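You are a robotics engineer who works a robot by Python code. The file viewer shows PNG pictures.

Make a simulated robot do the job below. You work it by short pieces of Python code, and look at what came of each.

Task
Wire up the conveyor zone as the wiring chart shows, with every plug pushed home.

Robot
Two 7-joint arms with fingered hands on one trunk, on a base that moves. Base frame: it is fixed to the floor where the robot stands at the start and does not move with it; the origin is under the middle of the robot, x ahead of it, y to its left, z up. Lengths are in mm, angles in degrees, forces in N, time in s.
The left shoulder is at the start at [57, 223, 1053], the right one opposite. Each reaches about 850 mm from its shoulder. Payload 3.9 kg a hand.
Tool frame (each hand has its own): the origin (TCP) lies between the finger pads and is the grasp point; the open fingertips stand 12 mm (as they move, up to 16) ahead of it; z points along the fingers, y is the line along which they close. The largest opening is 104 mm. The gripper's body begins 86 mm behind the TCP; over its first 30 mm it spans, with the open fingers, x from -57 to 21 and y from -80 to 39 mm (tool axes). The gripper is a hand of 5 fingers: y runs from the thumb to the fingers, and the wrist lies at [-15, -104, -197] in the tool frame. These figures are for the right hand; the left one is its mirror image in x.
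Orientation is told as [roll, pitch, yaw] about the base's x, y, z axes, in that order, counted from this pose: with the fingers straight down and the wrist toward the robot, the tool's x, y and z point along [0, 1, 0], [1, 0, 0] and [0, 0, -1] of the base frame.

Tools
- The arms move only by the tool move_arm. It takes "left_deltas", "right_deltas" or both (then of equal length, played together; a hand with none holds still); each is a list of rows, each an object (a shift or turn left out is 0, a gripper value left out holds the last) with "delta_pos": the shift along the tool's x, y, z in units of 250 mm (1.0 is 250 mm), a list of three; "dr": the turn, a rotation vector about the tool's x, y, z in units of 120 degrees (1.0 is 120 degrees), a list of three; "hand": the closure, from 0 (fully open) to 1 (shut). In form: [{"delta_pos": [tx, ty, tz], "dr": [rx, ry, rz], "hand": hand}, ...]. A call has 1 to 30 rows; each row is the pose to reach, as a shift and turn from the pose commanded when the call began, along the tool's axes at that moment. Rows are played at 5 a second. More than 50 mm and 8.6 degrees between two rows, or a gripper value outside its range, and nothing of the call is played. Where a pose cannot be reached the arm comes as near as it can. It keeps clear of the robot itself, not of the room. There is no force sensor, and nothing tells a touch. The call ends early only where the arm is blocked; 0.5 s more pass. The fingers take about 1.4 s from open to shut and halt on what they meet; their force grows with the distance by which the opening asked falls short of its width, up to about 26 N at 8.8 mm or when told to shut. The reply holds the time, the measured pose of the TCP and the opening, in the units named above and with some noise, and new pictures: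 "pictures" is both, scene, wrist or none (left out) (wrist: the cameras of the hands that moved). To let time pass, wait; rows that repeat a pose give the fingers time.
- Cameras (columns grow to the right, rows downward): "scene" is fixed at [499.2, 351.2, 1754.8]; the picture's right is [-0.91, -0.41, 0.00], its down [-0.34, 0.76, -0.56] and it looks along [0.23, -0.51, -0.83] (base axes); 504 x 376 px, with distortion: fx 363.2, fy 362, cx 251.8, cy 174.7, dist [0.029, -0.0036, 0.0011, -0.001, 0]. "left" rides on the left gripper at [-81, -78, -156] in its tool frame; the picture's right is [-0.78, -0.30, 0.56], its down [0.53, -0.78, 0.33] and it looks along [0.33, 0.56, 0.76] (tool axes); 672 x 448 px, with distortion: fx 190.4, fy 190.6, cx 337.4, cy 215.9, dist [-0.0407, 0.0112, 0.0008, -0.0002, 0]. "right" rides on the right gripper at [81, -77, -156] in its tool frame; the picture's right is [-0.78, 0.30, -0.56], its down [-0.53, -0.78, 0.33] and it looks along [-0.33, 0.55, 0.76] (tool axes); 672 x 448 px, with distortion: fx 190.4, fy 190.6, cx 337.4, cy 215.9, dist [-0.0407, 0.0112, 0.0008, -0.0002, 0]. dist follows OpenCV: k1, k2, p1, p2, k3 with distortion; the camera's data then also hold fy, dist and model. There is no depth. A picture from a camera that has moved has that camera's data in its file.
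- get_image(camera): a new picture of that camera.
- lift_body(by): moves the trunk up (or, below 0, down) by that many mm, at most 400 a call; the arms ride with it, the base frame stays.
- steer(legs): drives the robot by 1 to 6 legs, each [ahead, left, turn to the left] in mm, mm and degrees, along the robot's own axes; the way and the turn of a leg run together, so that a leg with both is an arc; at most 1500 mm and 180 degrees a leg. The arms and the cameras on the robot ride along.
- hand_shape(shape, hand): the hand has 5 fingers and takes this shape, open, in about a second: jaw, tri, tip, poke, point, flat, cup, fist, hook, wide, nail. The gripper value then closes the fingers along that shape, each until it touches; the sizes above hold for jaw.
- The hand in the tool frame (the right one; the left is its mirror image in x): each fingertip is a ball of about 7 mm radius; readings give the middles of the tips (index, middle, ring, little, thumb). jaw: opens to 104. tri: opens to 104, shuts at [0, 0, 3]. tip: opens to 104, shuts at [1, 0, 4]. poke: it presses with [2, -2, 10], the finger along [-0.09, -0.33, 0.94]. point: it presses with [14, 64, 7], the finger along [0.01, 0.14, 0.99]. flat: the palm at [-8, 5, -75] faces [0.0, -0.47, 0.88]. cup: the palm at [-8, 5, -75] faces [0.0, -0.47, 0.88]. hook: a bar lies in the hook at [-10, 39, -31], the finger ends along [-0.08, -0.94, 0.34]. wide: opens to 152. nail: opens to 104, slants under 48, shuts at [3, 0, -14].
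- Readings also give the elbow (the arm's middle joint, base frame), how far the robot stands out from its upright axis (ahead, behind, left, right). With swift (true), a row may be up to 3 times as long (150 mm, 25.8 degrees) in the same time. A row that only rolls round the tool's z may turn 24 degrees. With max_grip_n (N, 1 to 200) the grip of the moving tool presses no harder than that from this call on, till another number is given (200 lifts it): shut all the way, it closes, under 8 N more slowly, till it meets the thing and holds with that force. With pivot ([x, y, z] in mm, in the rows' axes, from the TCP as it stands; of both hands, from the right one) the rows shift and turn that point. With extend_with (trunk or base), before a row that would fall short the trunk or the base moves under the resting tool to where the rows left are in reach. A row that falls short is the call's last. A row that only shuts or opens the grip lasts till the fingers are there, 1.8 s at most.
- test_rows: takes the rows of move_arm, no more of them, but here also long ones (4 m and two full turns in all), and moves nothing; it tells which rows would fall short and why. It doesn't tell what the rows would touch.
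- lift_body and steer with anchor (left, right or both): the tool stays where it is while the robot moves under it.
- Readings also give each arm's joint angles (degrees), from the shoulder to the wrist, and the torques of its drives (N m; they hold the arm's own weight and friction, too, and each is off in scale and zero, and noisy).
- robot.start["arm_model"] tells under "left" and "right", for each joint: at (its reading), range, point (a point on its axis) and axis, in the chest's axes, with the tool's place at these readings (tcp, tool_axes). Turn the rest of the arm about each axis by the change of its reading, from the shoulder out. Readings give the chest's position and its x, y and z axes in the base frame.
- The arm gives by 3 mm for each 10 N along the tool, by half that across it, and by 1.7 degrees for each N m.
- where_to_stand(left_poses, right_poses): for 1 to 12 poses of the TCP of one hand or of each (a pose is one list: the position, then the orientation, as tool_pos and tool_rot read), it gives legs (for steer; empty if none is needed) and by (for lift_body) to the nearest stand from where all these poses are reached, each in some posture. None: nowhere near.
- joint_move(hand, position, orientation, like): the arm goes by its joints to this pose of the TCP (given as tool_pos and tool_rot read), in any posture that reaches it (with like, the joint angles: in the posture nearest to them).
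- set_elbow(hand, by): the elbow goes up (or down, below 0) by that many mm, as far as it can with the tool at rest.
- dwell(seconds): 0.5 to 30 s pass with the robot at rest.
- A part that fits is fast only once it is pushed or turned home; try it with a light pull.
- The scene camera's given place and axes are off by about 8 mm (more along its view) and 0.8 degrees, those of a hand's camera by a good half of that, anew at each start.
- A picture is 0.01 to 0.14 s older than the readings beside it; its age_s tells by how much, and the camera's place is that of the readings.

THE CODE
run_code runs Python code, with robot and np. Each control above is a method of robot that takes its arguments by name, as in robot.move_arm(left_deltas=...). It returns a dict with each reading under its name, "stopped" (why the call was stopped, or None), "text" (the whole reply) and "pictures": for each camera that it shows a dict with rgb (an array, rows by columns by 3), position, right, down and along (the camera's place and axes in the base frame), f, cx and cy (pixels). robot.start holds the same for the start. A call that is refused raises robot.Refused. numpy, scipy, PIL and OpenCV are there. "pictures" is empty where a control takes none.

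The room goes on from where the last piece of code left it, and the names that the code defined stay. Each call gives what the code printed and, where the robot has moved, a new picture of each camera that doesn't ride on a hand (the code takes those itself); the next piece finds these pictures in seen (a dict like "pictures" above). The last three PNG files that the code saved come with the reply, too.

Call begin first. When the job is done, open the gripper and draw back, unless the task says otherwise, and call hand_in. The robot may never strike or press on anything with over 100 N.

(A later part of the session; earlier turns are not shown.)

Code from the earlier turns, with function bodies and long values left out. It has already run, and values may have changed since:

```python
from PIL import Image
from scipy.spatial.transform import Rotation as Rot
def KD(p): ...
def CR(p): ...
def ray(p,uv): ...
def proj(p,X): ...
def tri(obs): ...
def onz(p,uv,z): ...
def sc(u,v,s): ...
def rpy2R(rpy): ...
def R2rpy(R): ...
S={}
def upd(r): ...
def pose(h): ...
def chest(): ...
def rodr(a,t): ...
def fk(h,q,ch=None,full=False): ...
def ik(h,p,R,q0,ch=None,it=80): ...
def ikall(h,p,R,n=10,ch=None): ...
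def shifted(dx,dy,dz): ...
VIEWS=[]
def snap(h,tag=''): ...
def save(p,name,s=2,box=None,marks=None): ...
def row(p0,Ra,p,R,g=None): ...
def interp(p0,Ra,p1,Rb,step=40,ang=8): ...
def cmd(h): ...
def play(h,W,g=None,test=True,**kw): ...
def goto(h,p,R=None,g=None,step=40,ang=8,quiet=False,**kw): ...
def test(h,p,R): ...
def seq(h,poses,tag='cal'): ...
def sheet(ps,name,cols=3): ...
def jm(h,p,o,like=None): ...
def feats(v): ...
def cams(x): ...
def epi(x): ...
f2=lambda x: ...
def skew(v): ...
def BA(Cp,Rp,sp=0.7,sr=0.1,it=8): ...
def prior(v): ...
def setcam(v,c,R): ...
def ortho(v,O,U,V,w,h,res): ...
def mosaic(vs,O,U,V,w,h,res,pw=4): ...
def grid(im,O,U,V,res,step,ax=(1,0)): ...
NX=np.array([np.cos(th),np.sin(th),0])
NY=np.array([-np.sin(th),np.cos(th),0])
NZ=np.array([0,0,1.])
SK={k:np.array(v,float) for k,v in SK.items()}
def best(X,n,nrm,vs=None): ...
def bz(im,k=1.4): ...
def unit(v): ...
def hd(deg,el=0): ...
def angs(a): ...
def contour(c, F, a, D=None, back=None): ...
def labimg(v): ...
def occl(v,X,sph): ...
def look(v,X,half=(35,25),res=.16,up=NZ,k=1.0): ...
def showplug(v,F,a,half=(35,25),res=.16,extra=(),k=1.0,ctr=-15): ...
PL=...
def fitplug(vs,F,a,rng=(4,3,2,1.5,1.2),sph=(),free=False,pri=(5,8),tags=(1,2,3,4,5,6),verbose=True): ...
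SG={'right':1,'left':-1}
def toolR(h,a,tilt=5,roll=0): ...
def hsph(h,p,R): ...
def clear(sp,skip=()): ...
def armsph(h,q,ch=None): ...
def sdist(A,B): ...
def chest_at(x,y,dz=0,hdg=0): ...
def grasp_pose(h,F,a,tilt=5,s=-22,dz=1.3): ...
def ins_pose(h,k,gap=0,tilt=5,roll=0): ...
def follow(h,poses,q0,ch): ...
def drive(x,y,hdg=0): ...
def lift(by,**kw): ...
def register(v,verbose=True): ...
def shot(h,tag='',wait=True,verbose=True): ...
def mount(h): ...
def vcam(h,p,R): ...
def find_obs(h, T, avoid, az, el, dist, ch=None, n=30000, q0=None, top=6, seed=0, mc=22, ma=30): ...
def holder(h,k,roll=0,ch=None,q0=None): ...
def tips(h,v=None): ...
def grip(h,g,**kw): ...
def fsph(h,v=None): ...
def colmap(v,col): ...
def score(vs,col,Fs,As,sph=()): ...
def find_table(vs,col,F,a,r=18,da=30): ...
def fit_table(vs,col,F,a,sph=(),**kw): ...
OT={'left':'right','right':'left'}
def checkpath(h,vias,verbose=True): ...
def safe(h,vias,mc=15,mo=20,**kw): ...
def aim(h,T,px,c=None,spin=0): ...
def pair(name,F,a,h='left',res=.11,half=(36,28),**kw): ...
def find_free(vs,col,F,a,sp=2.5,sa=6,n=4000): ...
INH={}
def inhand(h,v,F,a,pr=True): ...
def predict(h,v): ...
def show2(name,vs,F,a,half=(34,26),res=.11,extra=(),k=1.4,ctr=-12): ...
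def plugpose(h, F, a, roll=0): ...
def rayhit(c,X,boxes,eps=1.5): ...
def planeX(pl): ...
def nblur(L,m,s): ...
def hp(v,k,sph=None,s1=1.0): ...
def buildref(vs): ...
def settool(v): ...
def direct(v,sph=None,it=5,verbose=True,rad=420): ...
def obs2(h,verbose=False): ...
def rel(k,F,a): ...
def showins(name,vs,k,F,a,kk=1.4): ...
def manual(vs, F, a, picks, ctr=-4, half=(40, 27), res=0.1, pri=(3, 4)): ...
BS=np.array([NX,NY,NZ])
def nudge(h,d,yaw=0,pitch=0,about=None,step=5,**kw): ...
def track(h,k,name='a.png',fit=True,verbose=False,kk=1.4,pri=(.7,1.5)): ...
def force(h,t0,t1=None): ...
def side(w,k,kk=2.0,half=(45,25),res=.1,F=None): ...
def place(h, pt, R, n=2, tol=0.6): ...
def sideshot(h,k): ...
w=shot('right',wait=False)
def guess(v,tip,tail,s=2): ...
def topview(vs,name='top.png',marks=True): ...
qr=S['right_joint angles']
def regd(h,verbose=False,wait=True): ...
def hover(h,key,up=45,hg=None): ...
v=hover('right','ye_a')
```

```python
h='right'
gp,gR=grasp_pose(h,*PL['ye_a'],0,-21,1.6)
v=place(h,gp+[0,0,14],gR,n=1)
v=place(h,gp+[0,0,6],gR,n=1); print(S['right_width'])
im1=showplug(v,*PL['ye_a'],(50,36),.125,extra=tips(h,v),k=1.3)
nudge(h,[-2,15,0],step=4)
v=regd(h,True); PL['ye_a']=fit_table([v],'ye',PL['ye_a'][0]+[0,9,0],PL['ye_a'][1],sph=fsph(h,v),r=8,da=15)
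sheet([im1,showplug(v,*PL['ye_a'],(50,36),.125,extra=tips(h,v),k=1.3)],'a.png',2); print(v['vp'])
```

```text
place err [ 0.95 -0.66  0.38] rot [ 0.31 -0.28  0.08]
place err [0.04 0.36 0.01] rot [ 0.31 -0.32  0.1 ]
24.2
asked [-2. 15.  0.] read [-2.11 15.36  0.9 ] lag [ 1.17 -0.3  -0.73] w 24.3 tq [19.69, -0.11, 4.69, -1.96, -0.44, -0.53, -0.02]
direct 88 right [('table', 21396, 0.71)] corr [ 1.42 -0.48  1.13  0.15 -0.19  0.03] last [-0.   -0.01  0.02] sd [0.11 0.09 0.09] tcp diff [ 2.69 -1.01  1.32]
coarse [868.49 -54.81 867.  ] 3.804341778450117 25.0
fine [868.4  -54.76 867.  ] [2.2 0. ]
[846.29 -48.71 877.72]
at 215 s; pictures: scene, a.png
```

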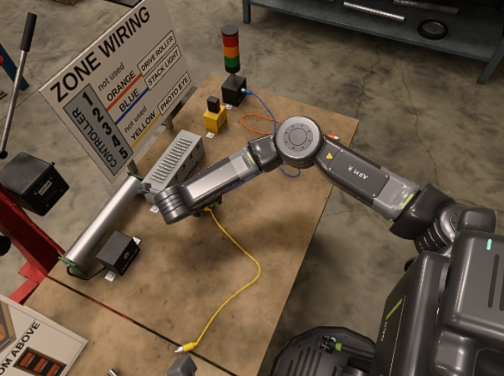

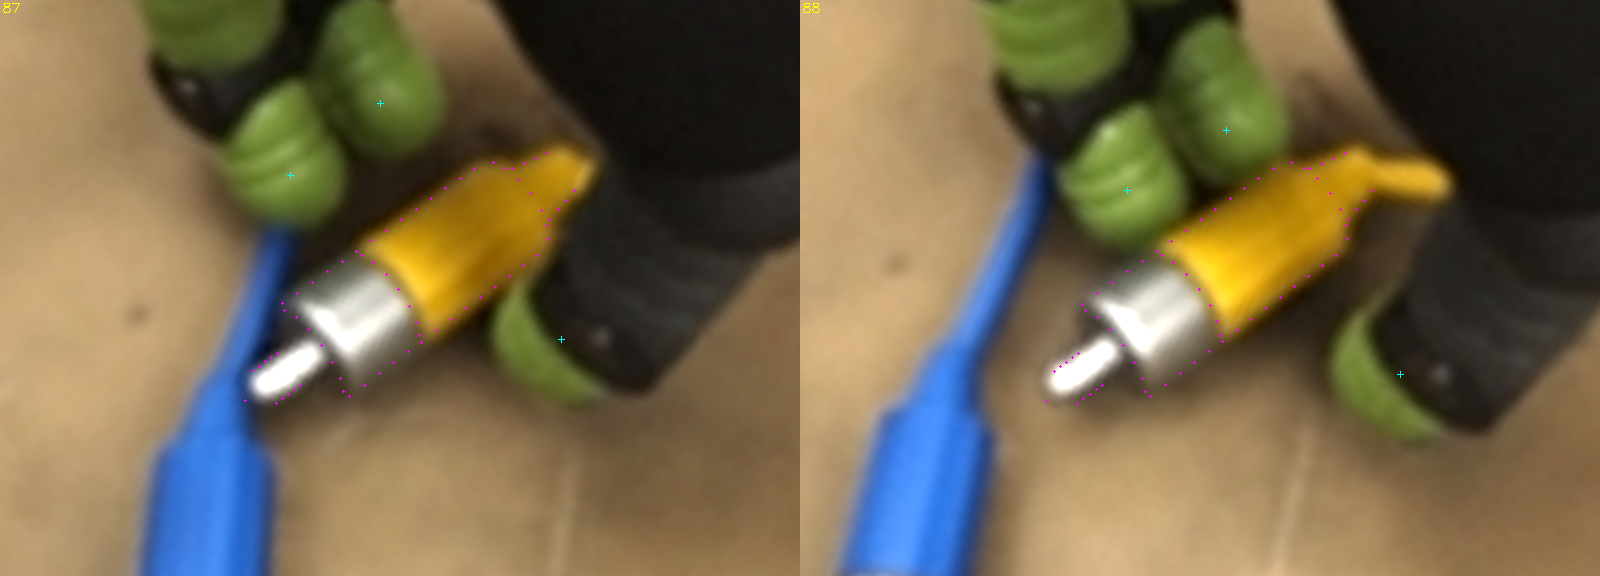

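```python
def pick(h,key,lat=0,N=7,zc=871.0,up=18):
    F,a=PL[key]; gp,gR=grasp_pose(h,F,a,0,-21,1.6); gp=gp+np.cross(NZ,a)*lat
    v=VIEWS[[i for i,x in enumerate(VIEWS) if x['cam']==h][-1]]
    if v['vp'][2]>882: v=place(h,np.r_[gp[:2],881],gR,n=2,tol=1.0)
    offs=v['vp']-cmd(h)[0]; T0=np.array(S[h+'_joint torques'])
    goto(h,np.r_[gp[:2],876]-offs,gR,step=4,quiet=True); T0=np.array(S[h+'_joint torques'])
    goto(h,np.r_[gp[:2],zc]-offs,gR,step=3,quiet=True); print('down force',force(h,T0))
    v=regd(h,wait=False); print('at',v['vp']-gp,v['vp'][2]); im1=showplug(v,F,a,(38,30),.1,extra=tips(h,v),k=1.4)
    grip(h,1.0,max_grip_n=N)
    goto(h,cmd(h)[0]+[0,0,up],step=8,quiet=True)
    v=regd(h); print('w',S[h+'_width'],np.array(S[h+'_fingertips'])[[0,1,4]].tolist())
    INH[h]=(np.array([21.*SG[h],-1.5,5.8]),np.array([SG[h],0.,0])); F,a=ownfit(h,v)
    sheet([im1,showplug(v,F,a,(38,30),.1,extra=tips(h,v),k=1.4)],'a.png',2); return v
def ownfit(h,v,rng=(3,2,1.5,1.2)):
    F,a=predict(h,v); F,a,_=fitplug([v],F,a,sph=fsph(h,v),rng=rng,tags=(0,1,2,3,4,5,6,7),pri=(1.5,3)); inhand(h,v,F,a); return F,a
v=pick('right','ye_a',lat=1.5)
```

```text
down force [-0.75 -0.67 -1.54]
at [-0.54  0.16  0.6 ] 872.902691452511
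width 9.5 [[8.3, 10.7, 4.3], [-7.6, 12.4, 3.7], [0.1, -14.5, 4.0]]
w 10.6 [[8.3, 10.7, 4.3], [-9.3, 11.7, 2.7], [0.2, -12.9, 4.1]]
F [867.94 -52.9  883.98] ang [2.47 0.92] n [23] res 0.15 
in hand F [20.99 -0.29  5.62] a [ 1.   -0.01 -0.01] mid [ 0.99 -0.1   5.87] | world [867.94 -52.9  883.98] [2.47 0.92]
at 222 s; pictures: scene, a.png
```

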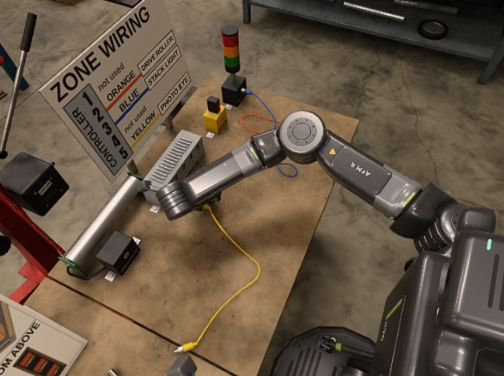

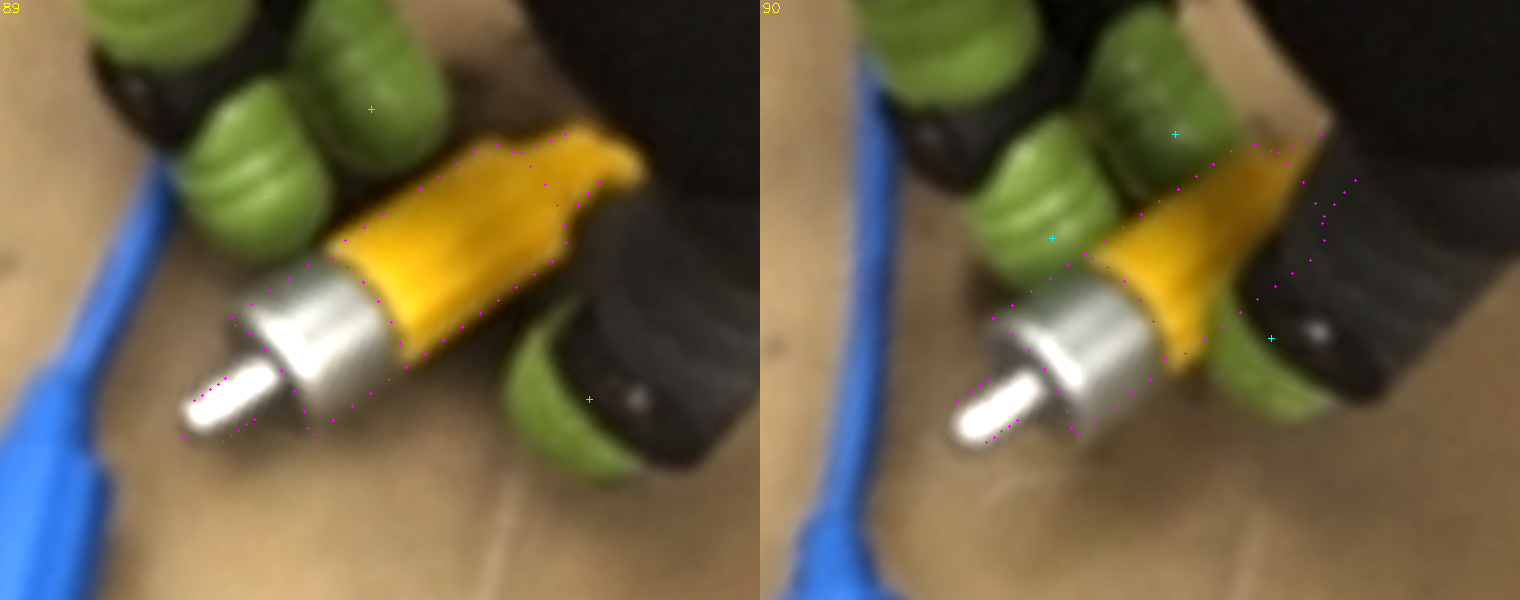

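```python
p,R=cmd('right'); safe('right',[(p+[-5,0,50],R),(p+[-25,-20,95],R)],mc=10)
drive(275,-70)
drive(315,-70)
p,R=cmd('right'); p1,R1=plugpose('right',SK['photo']-NX*45,NX)
safe('right',[(p1+[-5,0,40],R1),(p1,R1)],mc=10)
v=regd('right',True); F,a=ownfit('right',v); rel('photo',F,a); save(v,'b.png'); Image.fromarray(showplug(v,F,a,(38,30),.1,k=1.4)).save('a.png')
def cabsph(k,dy=0): return np.array([[SK[k][0]-x,SK[k][1]+max(x-100,0)*dy,max(865,910-max(x-100,0)*.5),15] for x in range(50,230,15)])
def avoid(h): 
    A=armsph(h,S[h+'_joint angles']); return np.vstack([A,A+[45,0,0,0],A+[0,0,50,0]])
OB=find_obs('left',SK['photo']-NX*20,np.vstack([avoid('right'),cabsph('photo',1)]),(104,120),(8,25),(170,330),mc=35,ma=35,n=50000,top=8)
```

```text
path n 4 env (43.8, 'table') other 282 margin 13 ikerr 0.0 q [ 114.   25. -118.   79.   87. -102.  135.] | every row is in reach
right [819.5, -74.2, 984.6] [-0.1, 0.0, -87.9] q [ 114.   26. -115.   80.   85. -105.  136.] [589.5, -182.2, 1239.6]
base [276.1, -63.8, 0.2] [721.5, 202.9, 1129.2] [820.0, -312.5, 984.5]
base [312.7, -75.8, -0.1] [760.0, 197.0, 1129.6] [859.4, -316.2, 985.5]
path n 4 env (44.8, 'table') other 302 margin 12 ikerr 0.0 q [ 108.   27. -121.   76.   84.  -98.  137.] | every row is in reach
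right [864.9, -349.1, 914.7] [-0.5, 0.1, -91.6] q [ 106.   28. -117.   77.   81. -100.  137.] [630.0, -433.0, 1197.3]
direct 91 right [('table', 17318, 0.75)] corr [ 1.69 -1.53 -0.25  0.17  0.01 -0.2 ] last [ 0.06 -0.03  0.02] sd [0.14 0.17 0.13] tcp diff [ 1.37 -1.56 -0.07]
F [ 887.41 -350.84  908.36] ang [ 3.48 -0.81] n [23] res 0.13 
in hand F [20.79 -0.77  5.96] a [ 1.   -0.09  0.  ] mid [0.87 1.1  5.88] | world [ 887.41 -350.84  908.36] [ 3.48 -0.81]
tip rel (along,left,up) [-35.2   -0.97  -1.78] face [-44.66  -1.74  -1.64] yaw,pitch [ 4.63 -0.81]
0 score 79 az,el,d [118.  17. 180.] px [629.  83.] p [ 739. -361. 1006.] [ 128.   49. -142.] q [ 67.   1. -77.  75. 131. -35. 140.] m 24 (65.0, 'ctrl') 36
1 score 80 az,el,d [119.  20. 179.] px [643. 139.] p [ 727. -364.  962.] [ 105.   61. -165.] q [ 80.  -0. -91.  73. 131. -37. 149.] m 23 (48.5, 'table') 38
2 score 86 az,el,d [118.  13. 204.] px [633.  63.] p [ 714. -331.  991.] [ 140.   54. -135.] q [ 63.   7. -76.  82. 129. -36. 130.] m 30 (63.0, 'table') 44
3 score 87 az,el,d [115.  23. 203.] px [646. 104.] p [ 726. -341. 1009.] [ 112.   52. -160.] q [ 78.   4. -84.  77. 135. -41. 150.] m 22 (69.8, 'ctrl') 42
4 score 87 az,el,d [114.  15. 188.] px [604.  82.] p [ 729. -341.  985.] [ 136.   57. -140.] q [ 65.   4. -76.  76. 129. -40. 131.] m 27 (56.9, 'ctrl') 39
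5 score 89 az,el,d [115.  16. 198.] px [626. 101.] p [ 729. -337. 1000.] [ 125.   51. -148.] q [ 68.   5. -78.  78. 132. -39. 141.] m 28 (64.0, 'ctrl') 46
6 score 92 az,el,d [111.  20. 181.] px [571.  79.] p [ 737. -344.  983.] [ 134.   61. -144.] q [ 69.   2. -78.  72. 128. -44. 131.] m 25 (44.2, 'ctrl') 35
7 score 94 az,el,d [112.  21. 208.] px [624.  95.] p [ 712. -314.  966.] [ 117.   68. -163.] q [ 76.   7. -86.  80. 127. -45. 137.] m 30 (50.4, 'table') 36
at 231 s; pictures: scene, b.png, a.png
```

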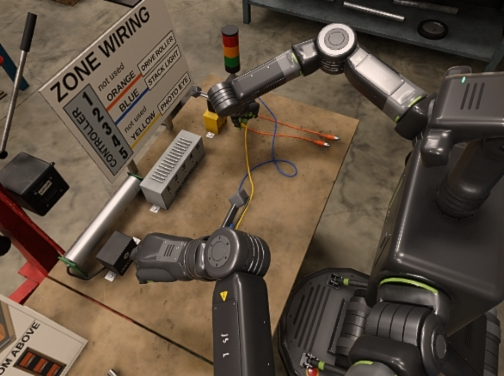

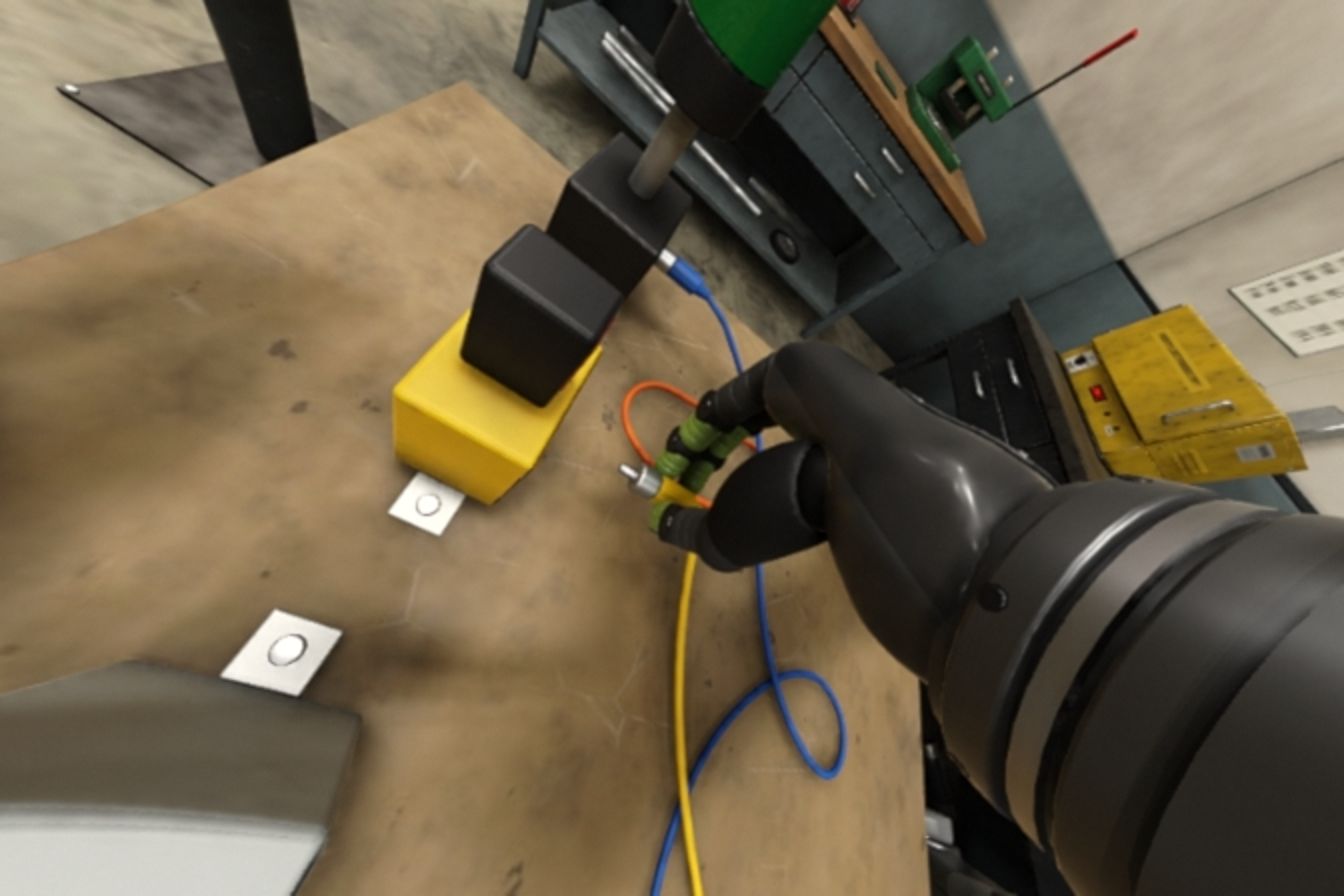

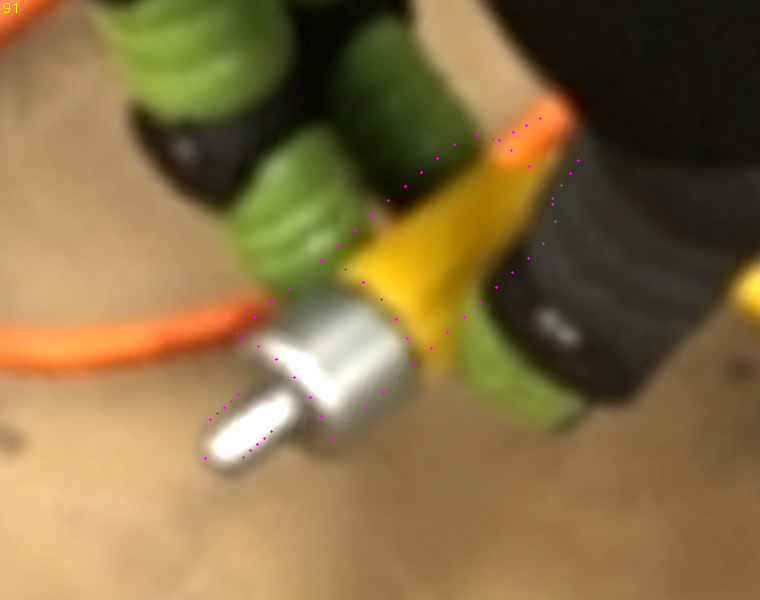

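```python
def aimat(h,p,R,T,px):
    vv=vcam(h,p,R); o,d=ray(vv,px); w=unit(T-o); R2=rodr(unit(np.cross(d,w)),np.arccos(np.clip(d@w,-1,1)))@R; return o-R2@mount(h)[0],R2
p2,R2,q2=OB[2]; p2,R2=aimat('left',p2,R2,SK['photo']-NX*35,(585,95)); print(p2,R2rpy(R2),sdist(hsph('left',p2,R2),avoid('right')))
pl,Rl=cmd('left'); Rm=Rot.from_matrix([Rl,R2]).mean().as_matrix()
vias=[([740,-20,1100],Rm),(p2+[-10,130,50],R2),(p2,R2)]
checkpath('left',vias)
```

```text
[ 715.59 -332.97  987.14] [ 136.9    55.17 -137.58] 65.81501268372581
path n 24 env (60.8, 'table') other 66 margin 19 ikerr 0.0 q [ 65.   7. -79.  82. 130. -35. 132.] | every row is in reach
at 231 s; pictures: scene
```

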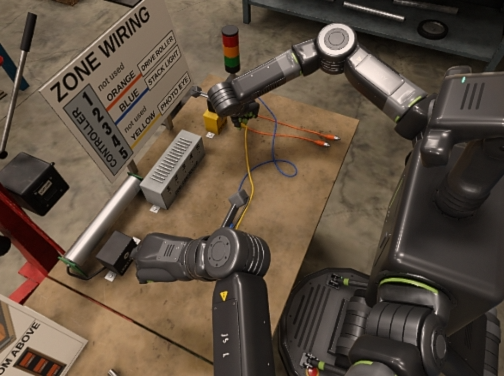

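```python
safe('left',vias)
v,w=obs2('right',True)
F,a=predict('right',v)
F,a,_=fitplug([v,w],F,a,sph=fsph('right',v),rng=(3,2,1.5,1.2,1),tags=(0,1,2,3,4,5,6,7),pri=(2,4)); inhand('right',v,F,a); rel('photo',F,a)
showins('a.png',[v,w],'photo',F,a,1.2); save(w,'b.png')
```

```text
path n 24 env (60.8, 'table') other 66 margin 19 ikerr 0.0 q [ 65.   7. -79.  82. 130. -35. 132.] | every row is in reach
left [714.5, -333.6, 986.6] [137.1, 55.4, -137.6] q [ 68.   8. -83.  83. 137. -32. 128.] [638.0, 175.5, 1007.4]
direct 92 right [('table', 15209, 0.78)] corr [ 1.08 -1.9   0.32  0.21  0.12 -0.2 ] last [ 0.02 -0.02  0.01] sd [0.17 0.18 0.13] tcp diff [ 0.37 -1.53  1.1 ]
direct 93 left [('table', 11266, 0.67), ('photo', 336, 0.96), ('stack', 239, 0.12)] corr [-0.46  0.59 -0.95 -0.1   0.12 -0.17] last [ 0. -0. -0.] sd [0.15 0.09 0.13] tcp diff [-0.37  1.6   0.48]
F [ 888.43 -350.59  908.27] ang [6.77 2.84] n [21, 28] res 0.17 
in hand F [21.77 -2.34  5.77] a [ 0.99 -0.15 -0.06] mid [2.03 0.7  6.99] | world [ 888.43 -350.59  908.27] [6.77 2.84]
tip rel (along,left,up) [-34.25  -0.16  -1.26] face [-43.65  -1.47  -1.73] yaw,pitch [7.92 2.84]
at 237 s; pictures: scene, a.png, b.png
```

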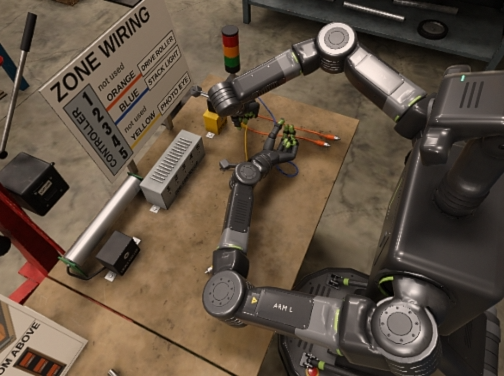

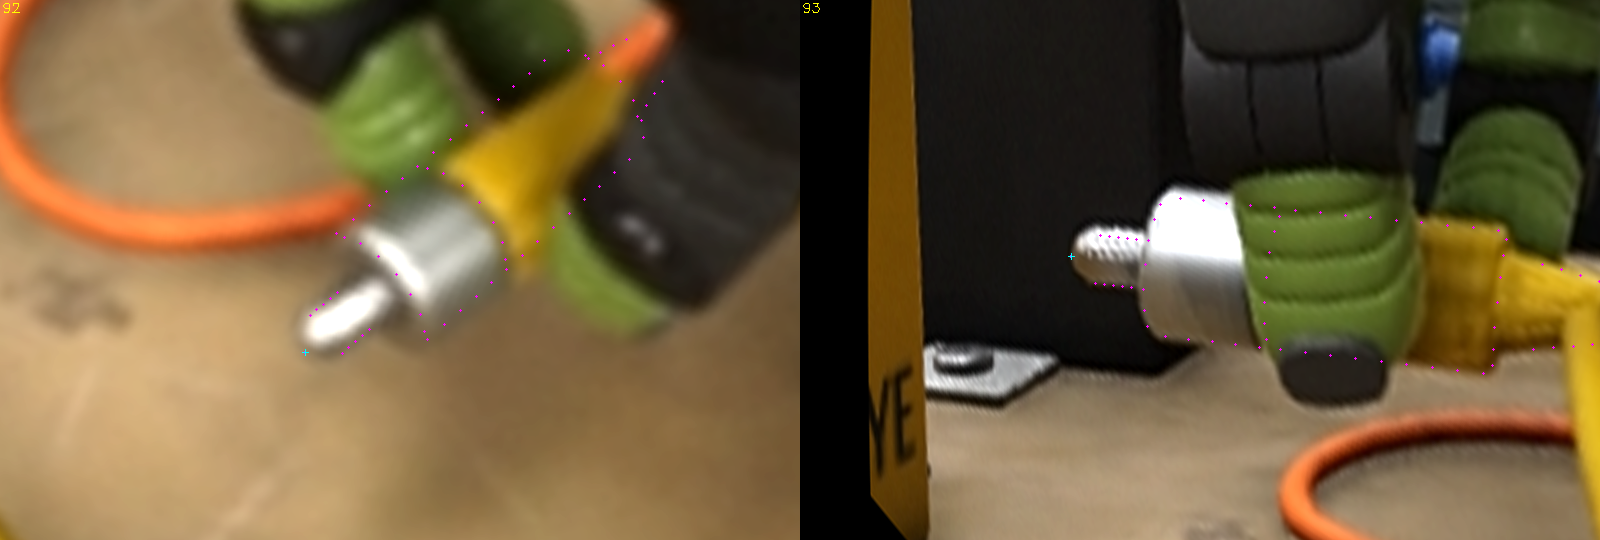

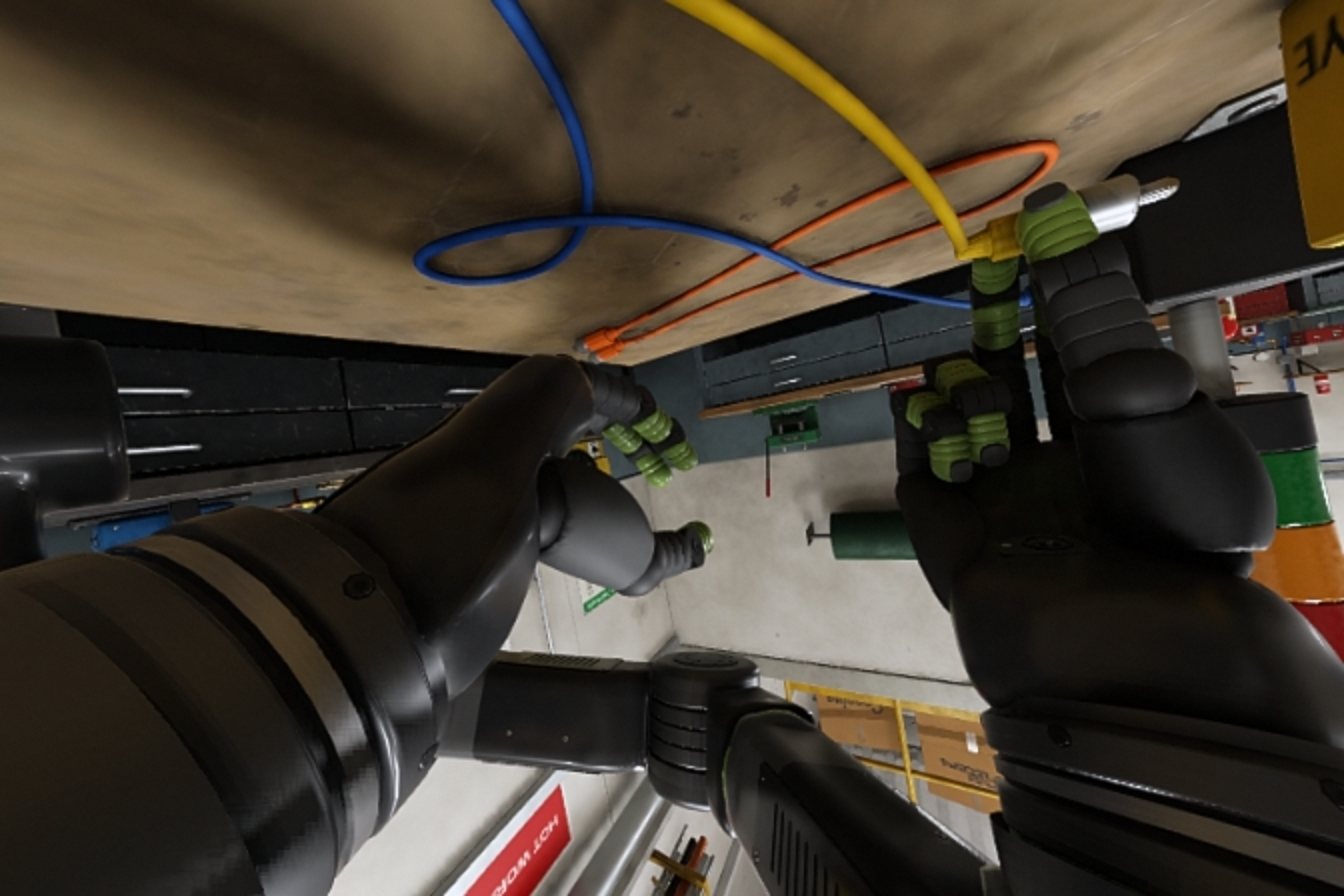

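```python
F2,a2=manual([v,w],F,a,[[('p',9.5,307,345),('l',-1,392,288),('l',-11,472,234)],[('p',9.5,272,252),('l',-3,385,263),('l',-32,680,297)]])
inhand('right',v,F2,a2); rel('photo',F2,a2)
p2,R2=aim('left',SK['photo'],(618,110),w['position']+[8,8,0]); safe('left',[(p2,R2)])
yw,pt=angs(BS@a2); t=BS@(F2+a2*9.5-SK['photo'])
nudge('right',[-14-t[0],-t[1],-t[2]],yaw=-yw,pitch=-pt+1,about=F2+a2*9.5)
v,w,F,a=track('right','photo',verbose=True,kk=1.2)
```

```text
manual res [-0.55  0.24  0.03  0.49  0.38 -0.24 -0.23 -0.09]
in hand F [21.36 -3.43  4.99] a [ 1.   -0.04 -0.04] mid [ 1.38 -2.73  5.75] | world [ 888.07 -349.49  909.06] [0.06 1.45]
tip rel (along,left,up) [-34.54  -0.17  -0.7 ] face [-44.03  -0.37  -0.94] yaw,pitch [1.21 1.45]
path n 1 env (57.2, 'table') other 54 margin 29 ikerr 0.0 q [ 70.   8. -84.  82. 135. -30. 134.] | every row is in reach
left [731.5, -330.6, 980.5] [131.4, 56.3, -139.2] q [ 71.   8. -86.  82. 136. -29. 133.] [644.1, 177.5, 1020.1]
asked [20.6   0.83  0.94] read [19.77  1.6   3.2 ] lag [-0.58 -1.07 -0.53] w 9.6 tq [20.08, -0.9, 5.07, -2.31, -0.51, -0.61, 0.0]
direct 94 right [('table', 13703, 0.69)] corr [ 1.97 -1.91 -0.14  0.18  0.21 -0.15] last [ 0.05 -0.03 -0.01] sd [0.18 0.2  0.15] tcp diff [ 1.01 -1.43  0.13]
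direct 95 left [('table', 12596, 0.68), ('photo', 2876, 0.91)] corr [-0.03 -0.31 -1.   -0.1   0.14 -0.21] last [ 0.  0. -0.] sd [0.16 0.09 0.11] tcp diff [-0.26  0.6   0.68]
pred tip rel (along,left,up) [-14.     1.09   1.29] face [-23.5    1.06   1.1 ] yaw,pitch [0.17 1.18]
fit  tip rel (along,left,up) [-13.96   0.82   0.96] face [-23.46   0.67   0.9 ] yaw,pitch [0.9  0.36]
at 241 s; pictures: scene, a.png
```

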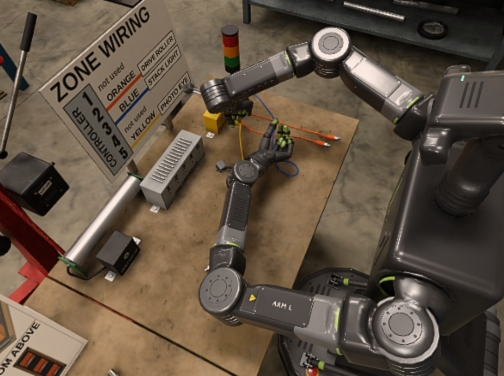

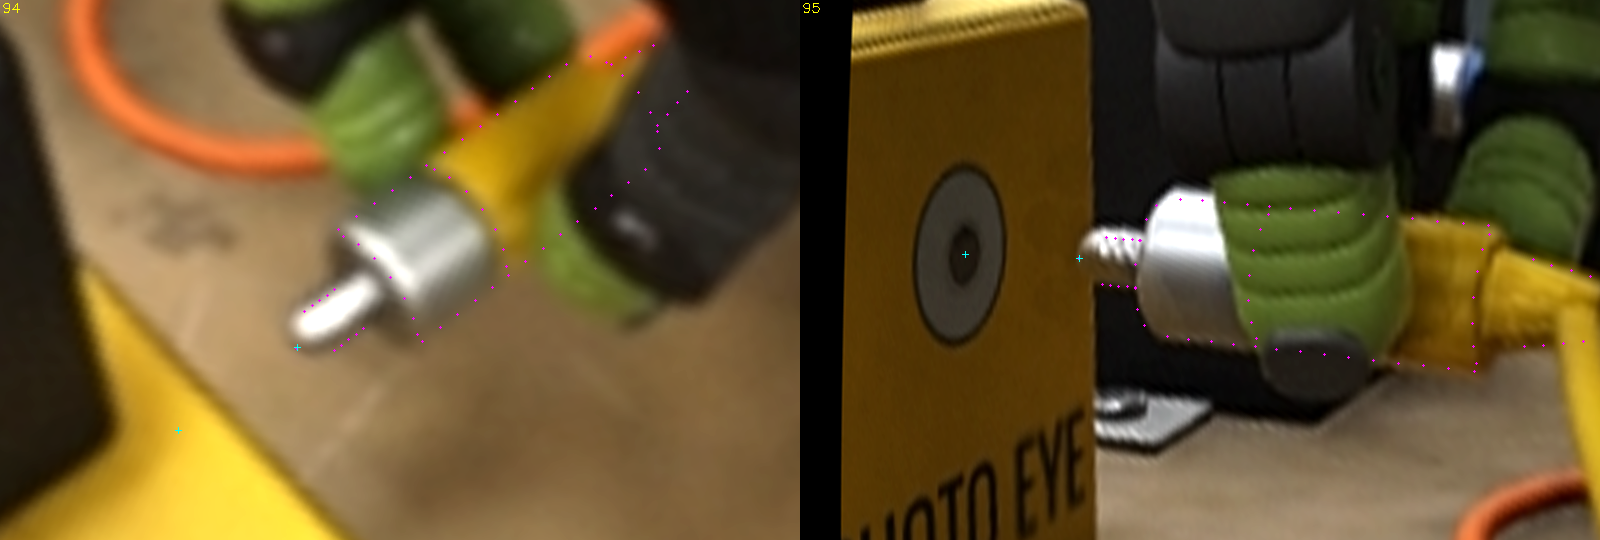

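```python
inhand('right',v,F+[0,-.4,.35],a)
nudge('right',[11.5,-0.3,-1.2],step=4)
v,w,F,a=track('right','photo',kk=1.4); T0=np.array(S['right_joint torques'])
```

```text
in hand F [21.42 -2.64  4.83] a [ 1.   -0.05 -0.02] mid [ 1.45 -1.68  5.3 ] | world [ 908.66 -349.26  911.25] [-0.25  0.36]
asked [11.5 -0.3 -1.2] read [10.6   0.11 -0.7 ] lag [-1.48 -0.65 -0.03] w 9.6 tq [20.29, -0.85, 4.82, -2.41, -0.64, -0.49, -0.05]
pred tip rel (along,left,up) [-2.85  0.88 -0.07] face [-12.35   0.73  -0.13] yaw,pitch [0.89 0.32]
fit  tip rel (along,left,up) [-3.09  2.21  0.65] face [-12.57   1.68   0.32] yaw,pitch [3.19 1.97]
at 243 s; pictures: scene, a.png
```

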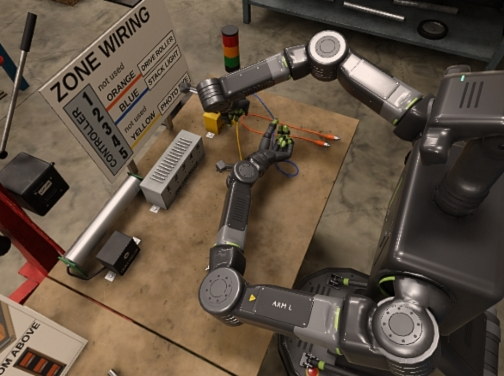

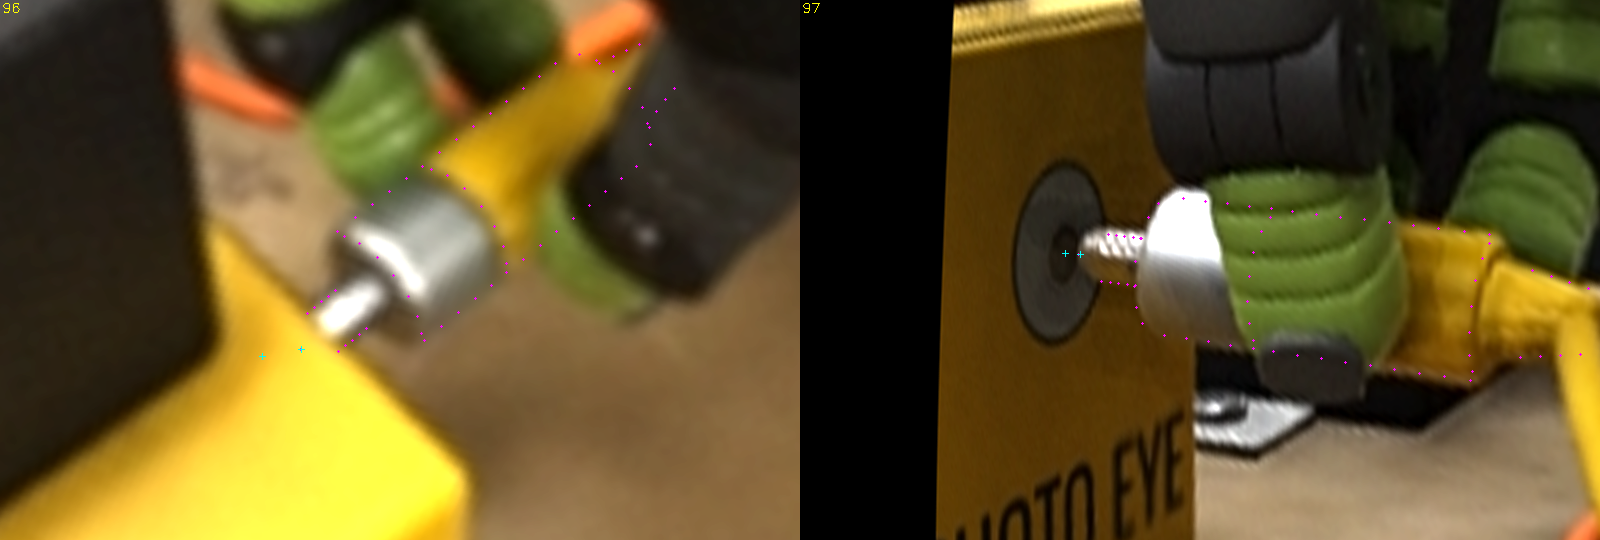

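```python
h='right';k='photo'
nudge(h,[1,-1.0,-0.5],step=2)
ims=[sideshot(h,k)]; T0=np.array(S['right_joint torques'])
nudge(h,[5,0,0],step=2); print('force',force(h,T0)); ims.append(sideshot(h,k))
grip(h,1.0,max_grip_n=11)
nudge(h,[3,0,0],step=1.5); print('force',force(h,T0)); ims.append(sideshot(h,k))
sheet(ims,'a.png',2)
```

```text
asked [ 1.  -1.  -0.5] read [ 1.42 -1.07 -1.8 ] lag [-0.56 -0.62 -1.13] w 9.5 tq [20.0, -1.03, 4.94, -2.22, -0.42, -0.58, -0.03]
asked [ 5. -0.  0.] read [ 3.91 -0.32  0.8 ] lag [-1.85 -1.04  0.07] w 7.2 tq [20.31, -1.29, 5.18, -1.97, -0.8, 0.04, 0.07]
force [ 2.15  1.04 -0.49]
width 7.5 [[7.6, 10.2, 4.5], [-8.3, 10.9, 4.0], [-1.2, -14.3, 3.3]]
asked [ 3. -0.  0.] read [ 2.82 -1.04  0.5 ] lag [-2.06 -0.58 -1.13] w 9.1 tq [21.98, -1.51, 5.42, -3.08, -1.14, 0.26, 0.1]
force [4.12 0.77 1.45]
at 248 s; pictures: scene, a.png
```

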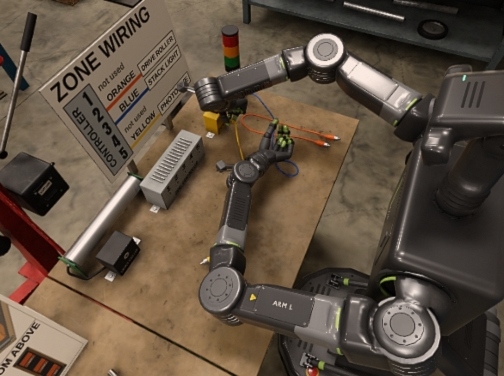

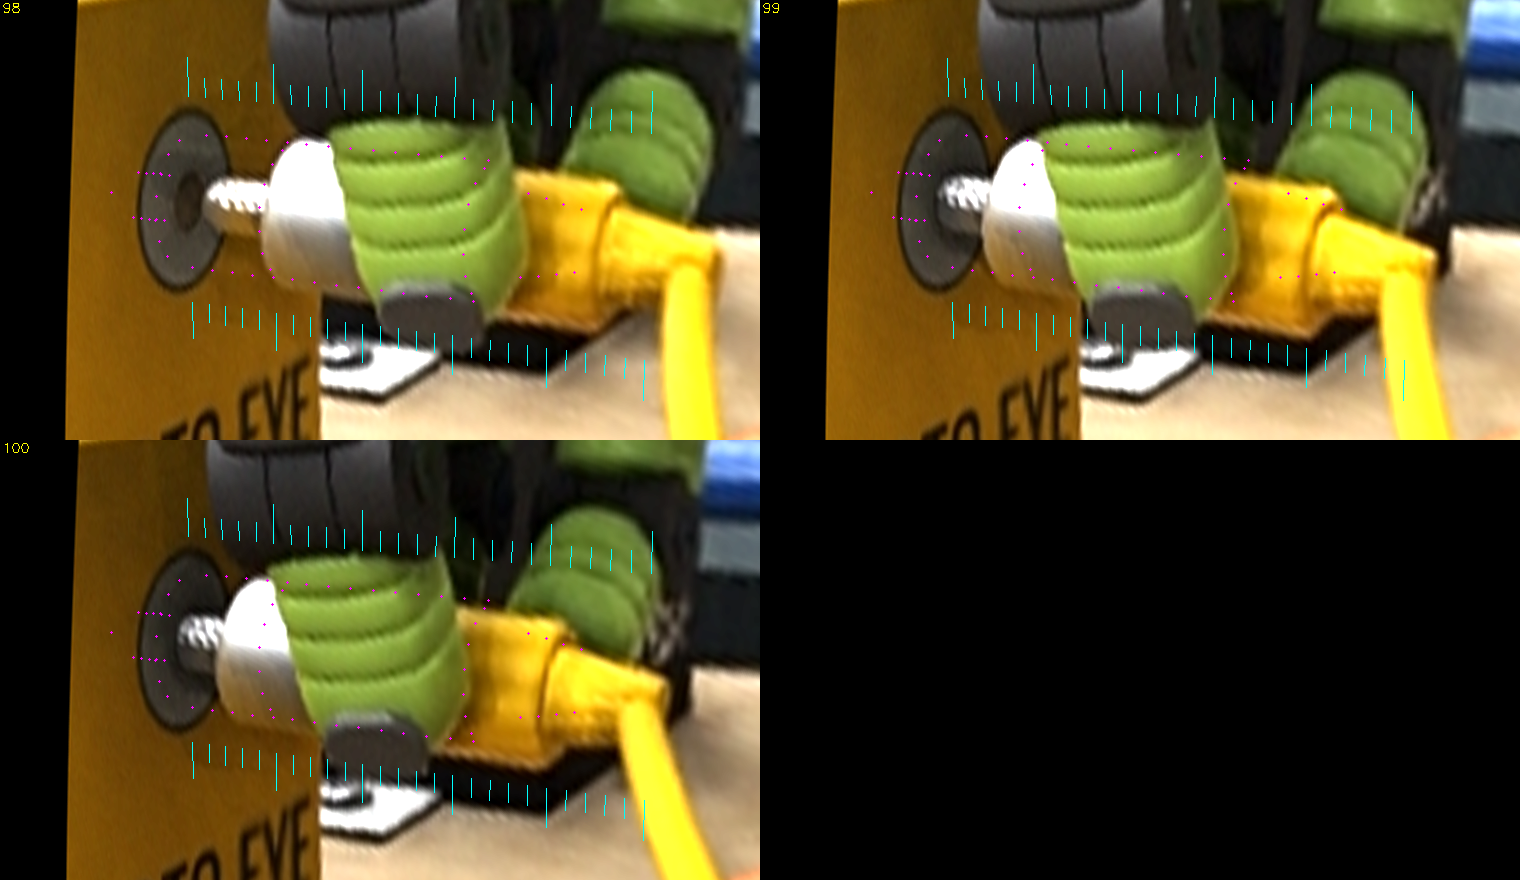

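```python
ims=[]
for d in ([2.5,0,.7],[2.5,0,.3]):
    nudge(h,d,step=1.5); print('force',force(h,T0)); ims.append(sideshot(h,k))
sheet(ims,'a.png',2)
```

```text
asked [2.5 0.  0.7] read [ 1.31 -0.27  0.1 ] lag [-3.16 -0.76 -1.43] w 8.9 tq [22.23, -1.76, 5.89, -3.63, -1.6, 0.94, 0.23]
force [7.85 0.92 0.83]
asked [2.5 0.  0.3] read [ 1.33 -1.57  1.  ] lag [-4.33 -2.13 -0.63] w 8.5 tq [22.36, -1.66, 5.69, -3.77, -1.85, 1.39, 0.3]
force [10.07  0.69 -0.15]
at 250 s; pictures: scene, a.png
```

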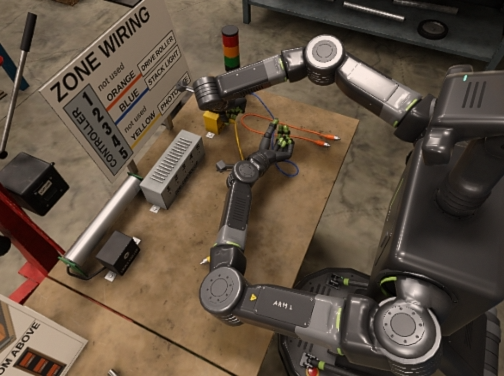

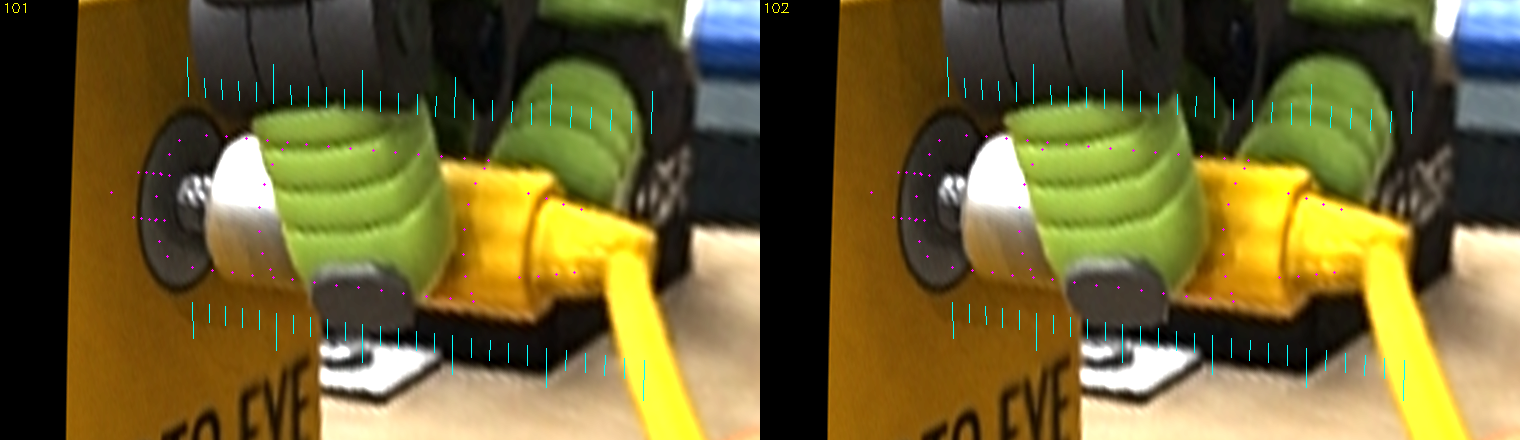

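```python
grip(h,1.0,max_grip_n=15)
ims=[]
for d in ([2.5,0.3,0],[2.5,0,0]):
    nudge(h,d,step=1.5); print('force',force(h,T0)); ims.append(sideshot(h,k))
sheet(ims,'a.png',2)
```

```text
width 8.4 [[7.4, 8.5, 3.9], [-8.5, 10.4, 3.1], [-0.8, -13.5, 3.7]]
asked [2.5 0.3 0. ] read [ 3.28  0.97 -0.9 ] lag [-3.34 -1.66 -1.63] w 9.0 tq [22.98, -2.09, 5.8, -4.17, -2.03, 1.89, 0.37]
force [12.42  1.09 -0.26]
asked [2.5 0.  0. ] read [0.7  0.01 0.7 ] lag [-4.85 -1.54 -0.83] w 7.6 tq [22.21, -1.59, 5.31, -4.19, -1.91, 1.8, 0.36]
force [11.93  0.32 -1.47]
at 253 s; pictures: scene, a.png
```

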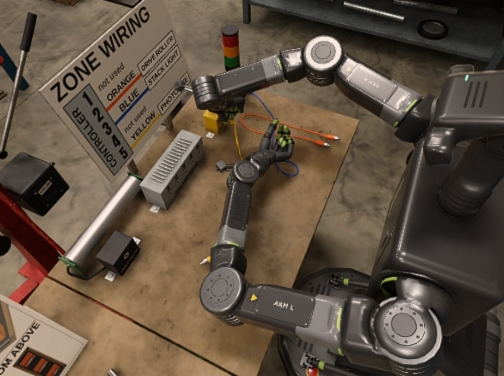

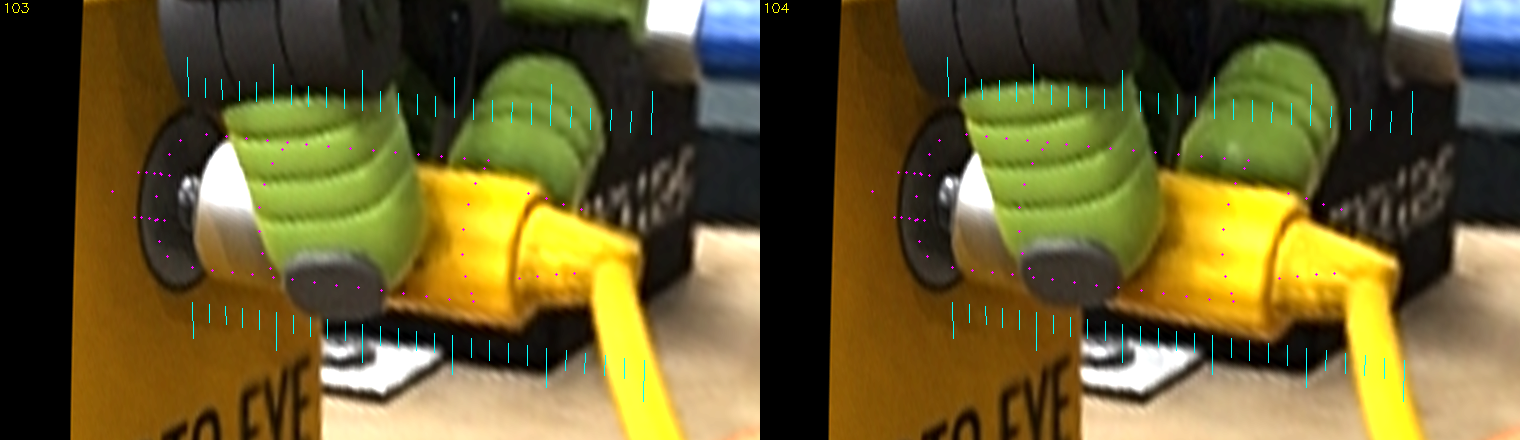

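```python
nudge(h,[-4,0,0],step=2); print('force',force(h,T0))
grip(h,0.77)
v,w=obs2(h); F,a,_=fitplug([v,w],SK[k]-NX*4.6,hd(-1.15,2),sph=fsph(h,v),rng=(2,1.5,1.2),tags=(1,2,3,4,6),pri=(1,3)); rel(k,F,a)
print('tool',BS@(v['vp']-SK[k])); showins('a.png',[v,w],k,F,a)
```

```text
asked [-4.  0.  0.] read [-1.5   0.17  1.4 ] lag [-2.05 -1.26  0.87] w 7.5 tq [20.15, -0.42, 4.68, -2.4, -0.94, 0.71, 0.18]
force [ 5.21  0.25 -2.81]
width 23.8 [[9.2, 18.6, 4.0], [-7.9, 19.7, 4.0], [-0.1, -20.4, 2.9]]
F [ 928.96 -351.11  908.16] ang [-0.46  2.48] n [17, 26] res 0.25 
tip rel (along,left,up) [ 6.38 -1.06 -1.43] face [-3.11 -1.18 -1.84] yaw,pitch [0.69 2.48]
tool [-18.27  -2.39   5.05]
at 256 s; pictures: scene, a.png
```

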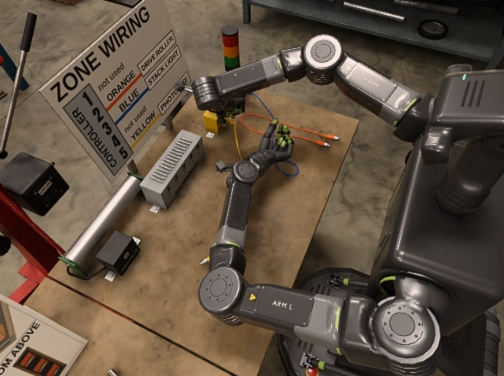

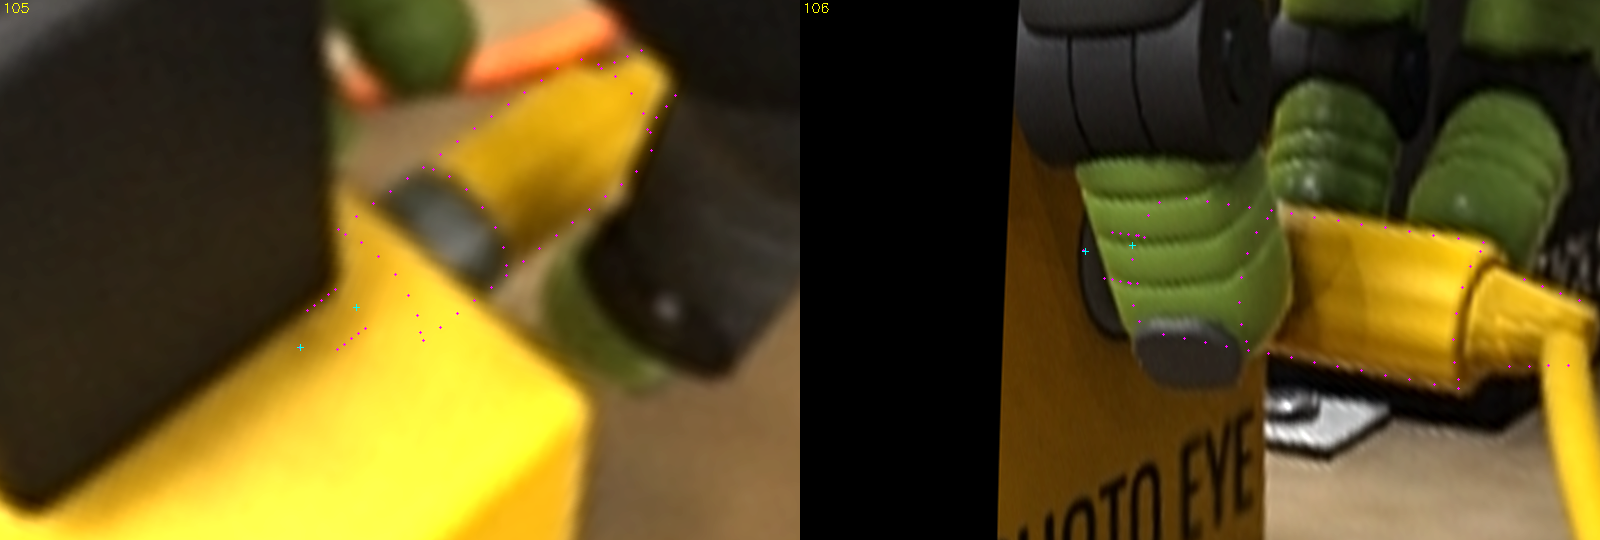

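```python
def regrip(h,k,Fs,lat,up,roll=0,N=20):
    R=toolR(h,NX,2,roll); pt=SK[k]+NX*(Fs-23)+NY*lat+NZ*up-R@[0,-1.2,2.5]
    v=place(h,pt,R); T0=np.array(S[h+'_joint torques'])
    grip(h,1.0,max_grip_n=N); print('force',force(h,T0)); return T0
def pushhome(h,k,T0,steps,name='a.png'):
    ims=[]
    for d in steps:
        nudge(h,d,step=1.5); f=force(h,T0); print('force',f); ims.append(sideshot(h,k))
        if f[0]>24: break
    sheet(ims,name,2)
T0=regrip(h,k,-4.3,-0.5,-2.2)
pushhome(h,k,T0,[[2,0.3,1.6],[3,0,0],[3,0,0],[3,0,0]])
```

```text
place err [0.09 0.05 0.36] rot [ 0.07  0.21 -0.06]
width 9.6 [[9.1, 10.6, 4.5], [-8.8, 9.4, 3.5], [0.5, -13.0, 2.3]]
force [0.03 0.35 0.52]
asked [2.  0.3 1.6] read [-0.09 -0.5   1.3 ] lag [-2.17 -0.8  -2.38] w 7.8 tq [21.33, -1.17, 5.35, -3.22, -1.19, -0.05, 0.06]
force [3.33 0.18 1.31]
asked [ 3. -0.  0.] read [ 0.61 -0.49  1.1 ] lag [-4.56 -1.29 -1.38] w 7.8 tq [22.62, -1.69, 6.37, -3.84, -1.85, 1.1, 0.25]
force [9.08 1.41 1.2 ]
asked [ 3. -0.  0.] read [ 0.92 -0.98  0.  ] lag [-6.54 -2.27 -1.48] w 7.7 tq [23.62, -2.45, 6.75, -4.35, -2.37, 1.82, 0.35]
force [12.92  2.03  1.29]
asked [ 3. -0.  0.] read [ 3.77  1.68 -1.  ] lag [-5.47 -0.88 -2.48] w 7.3 tq [23.86, -2.21, 6.72, -4.55, -2.46, 1.92, 0.4]
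force [13.64  1.69  1.39]
at 263 s; pictures: scene, a.png
```

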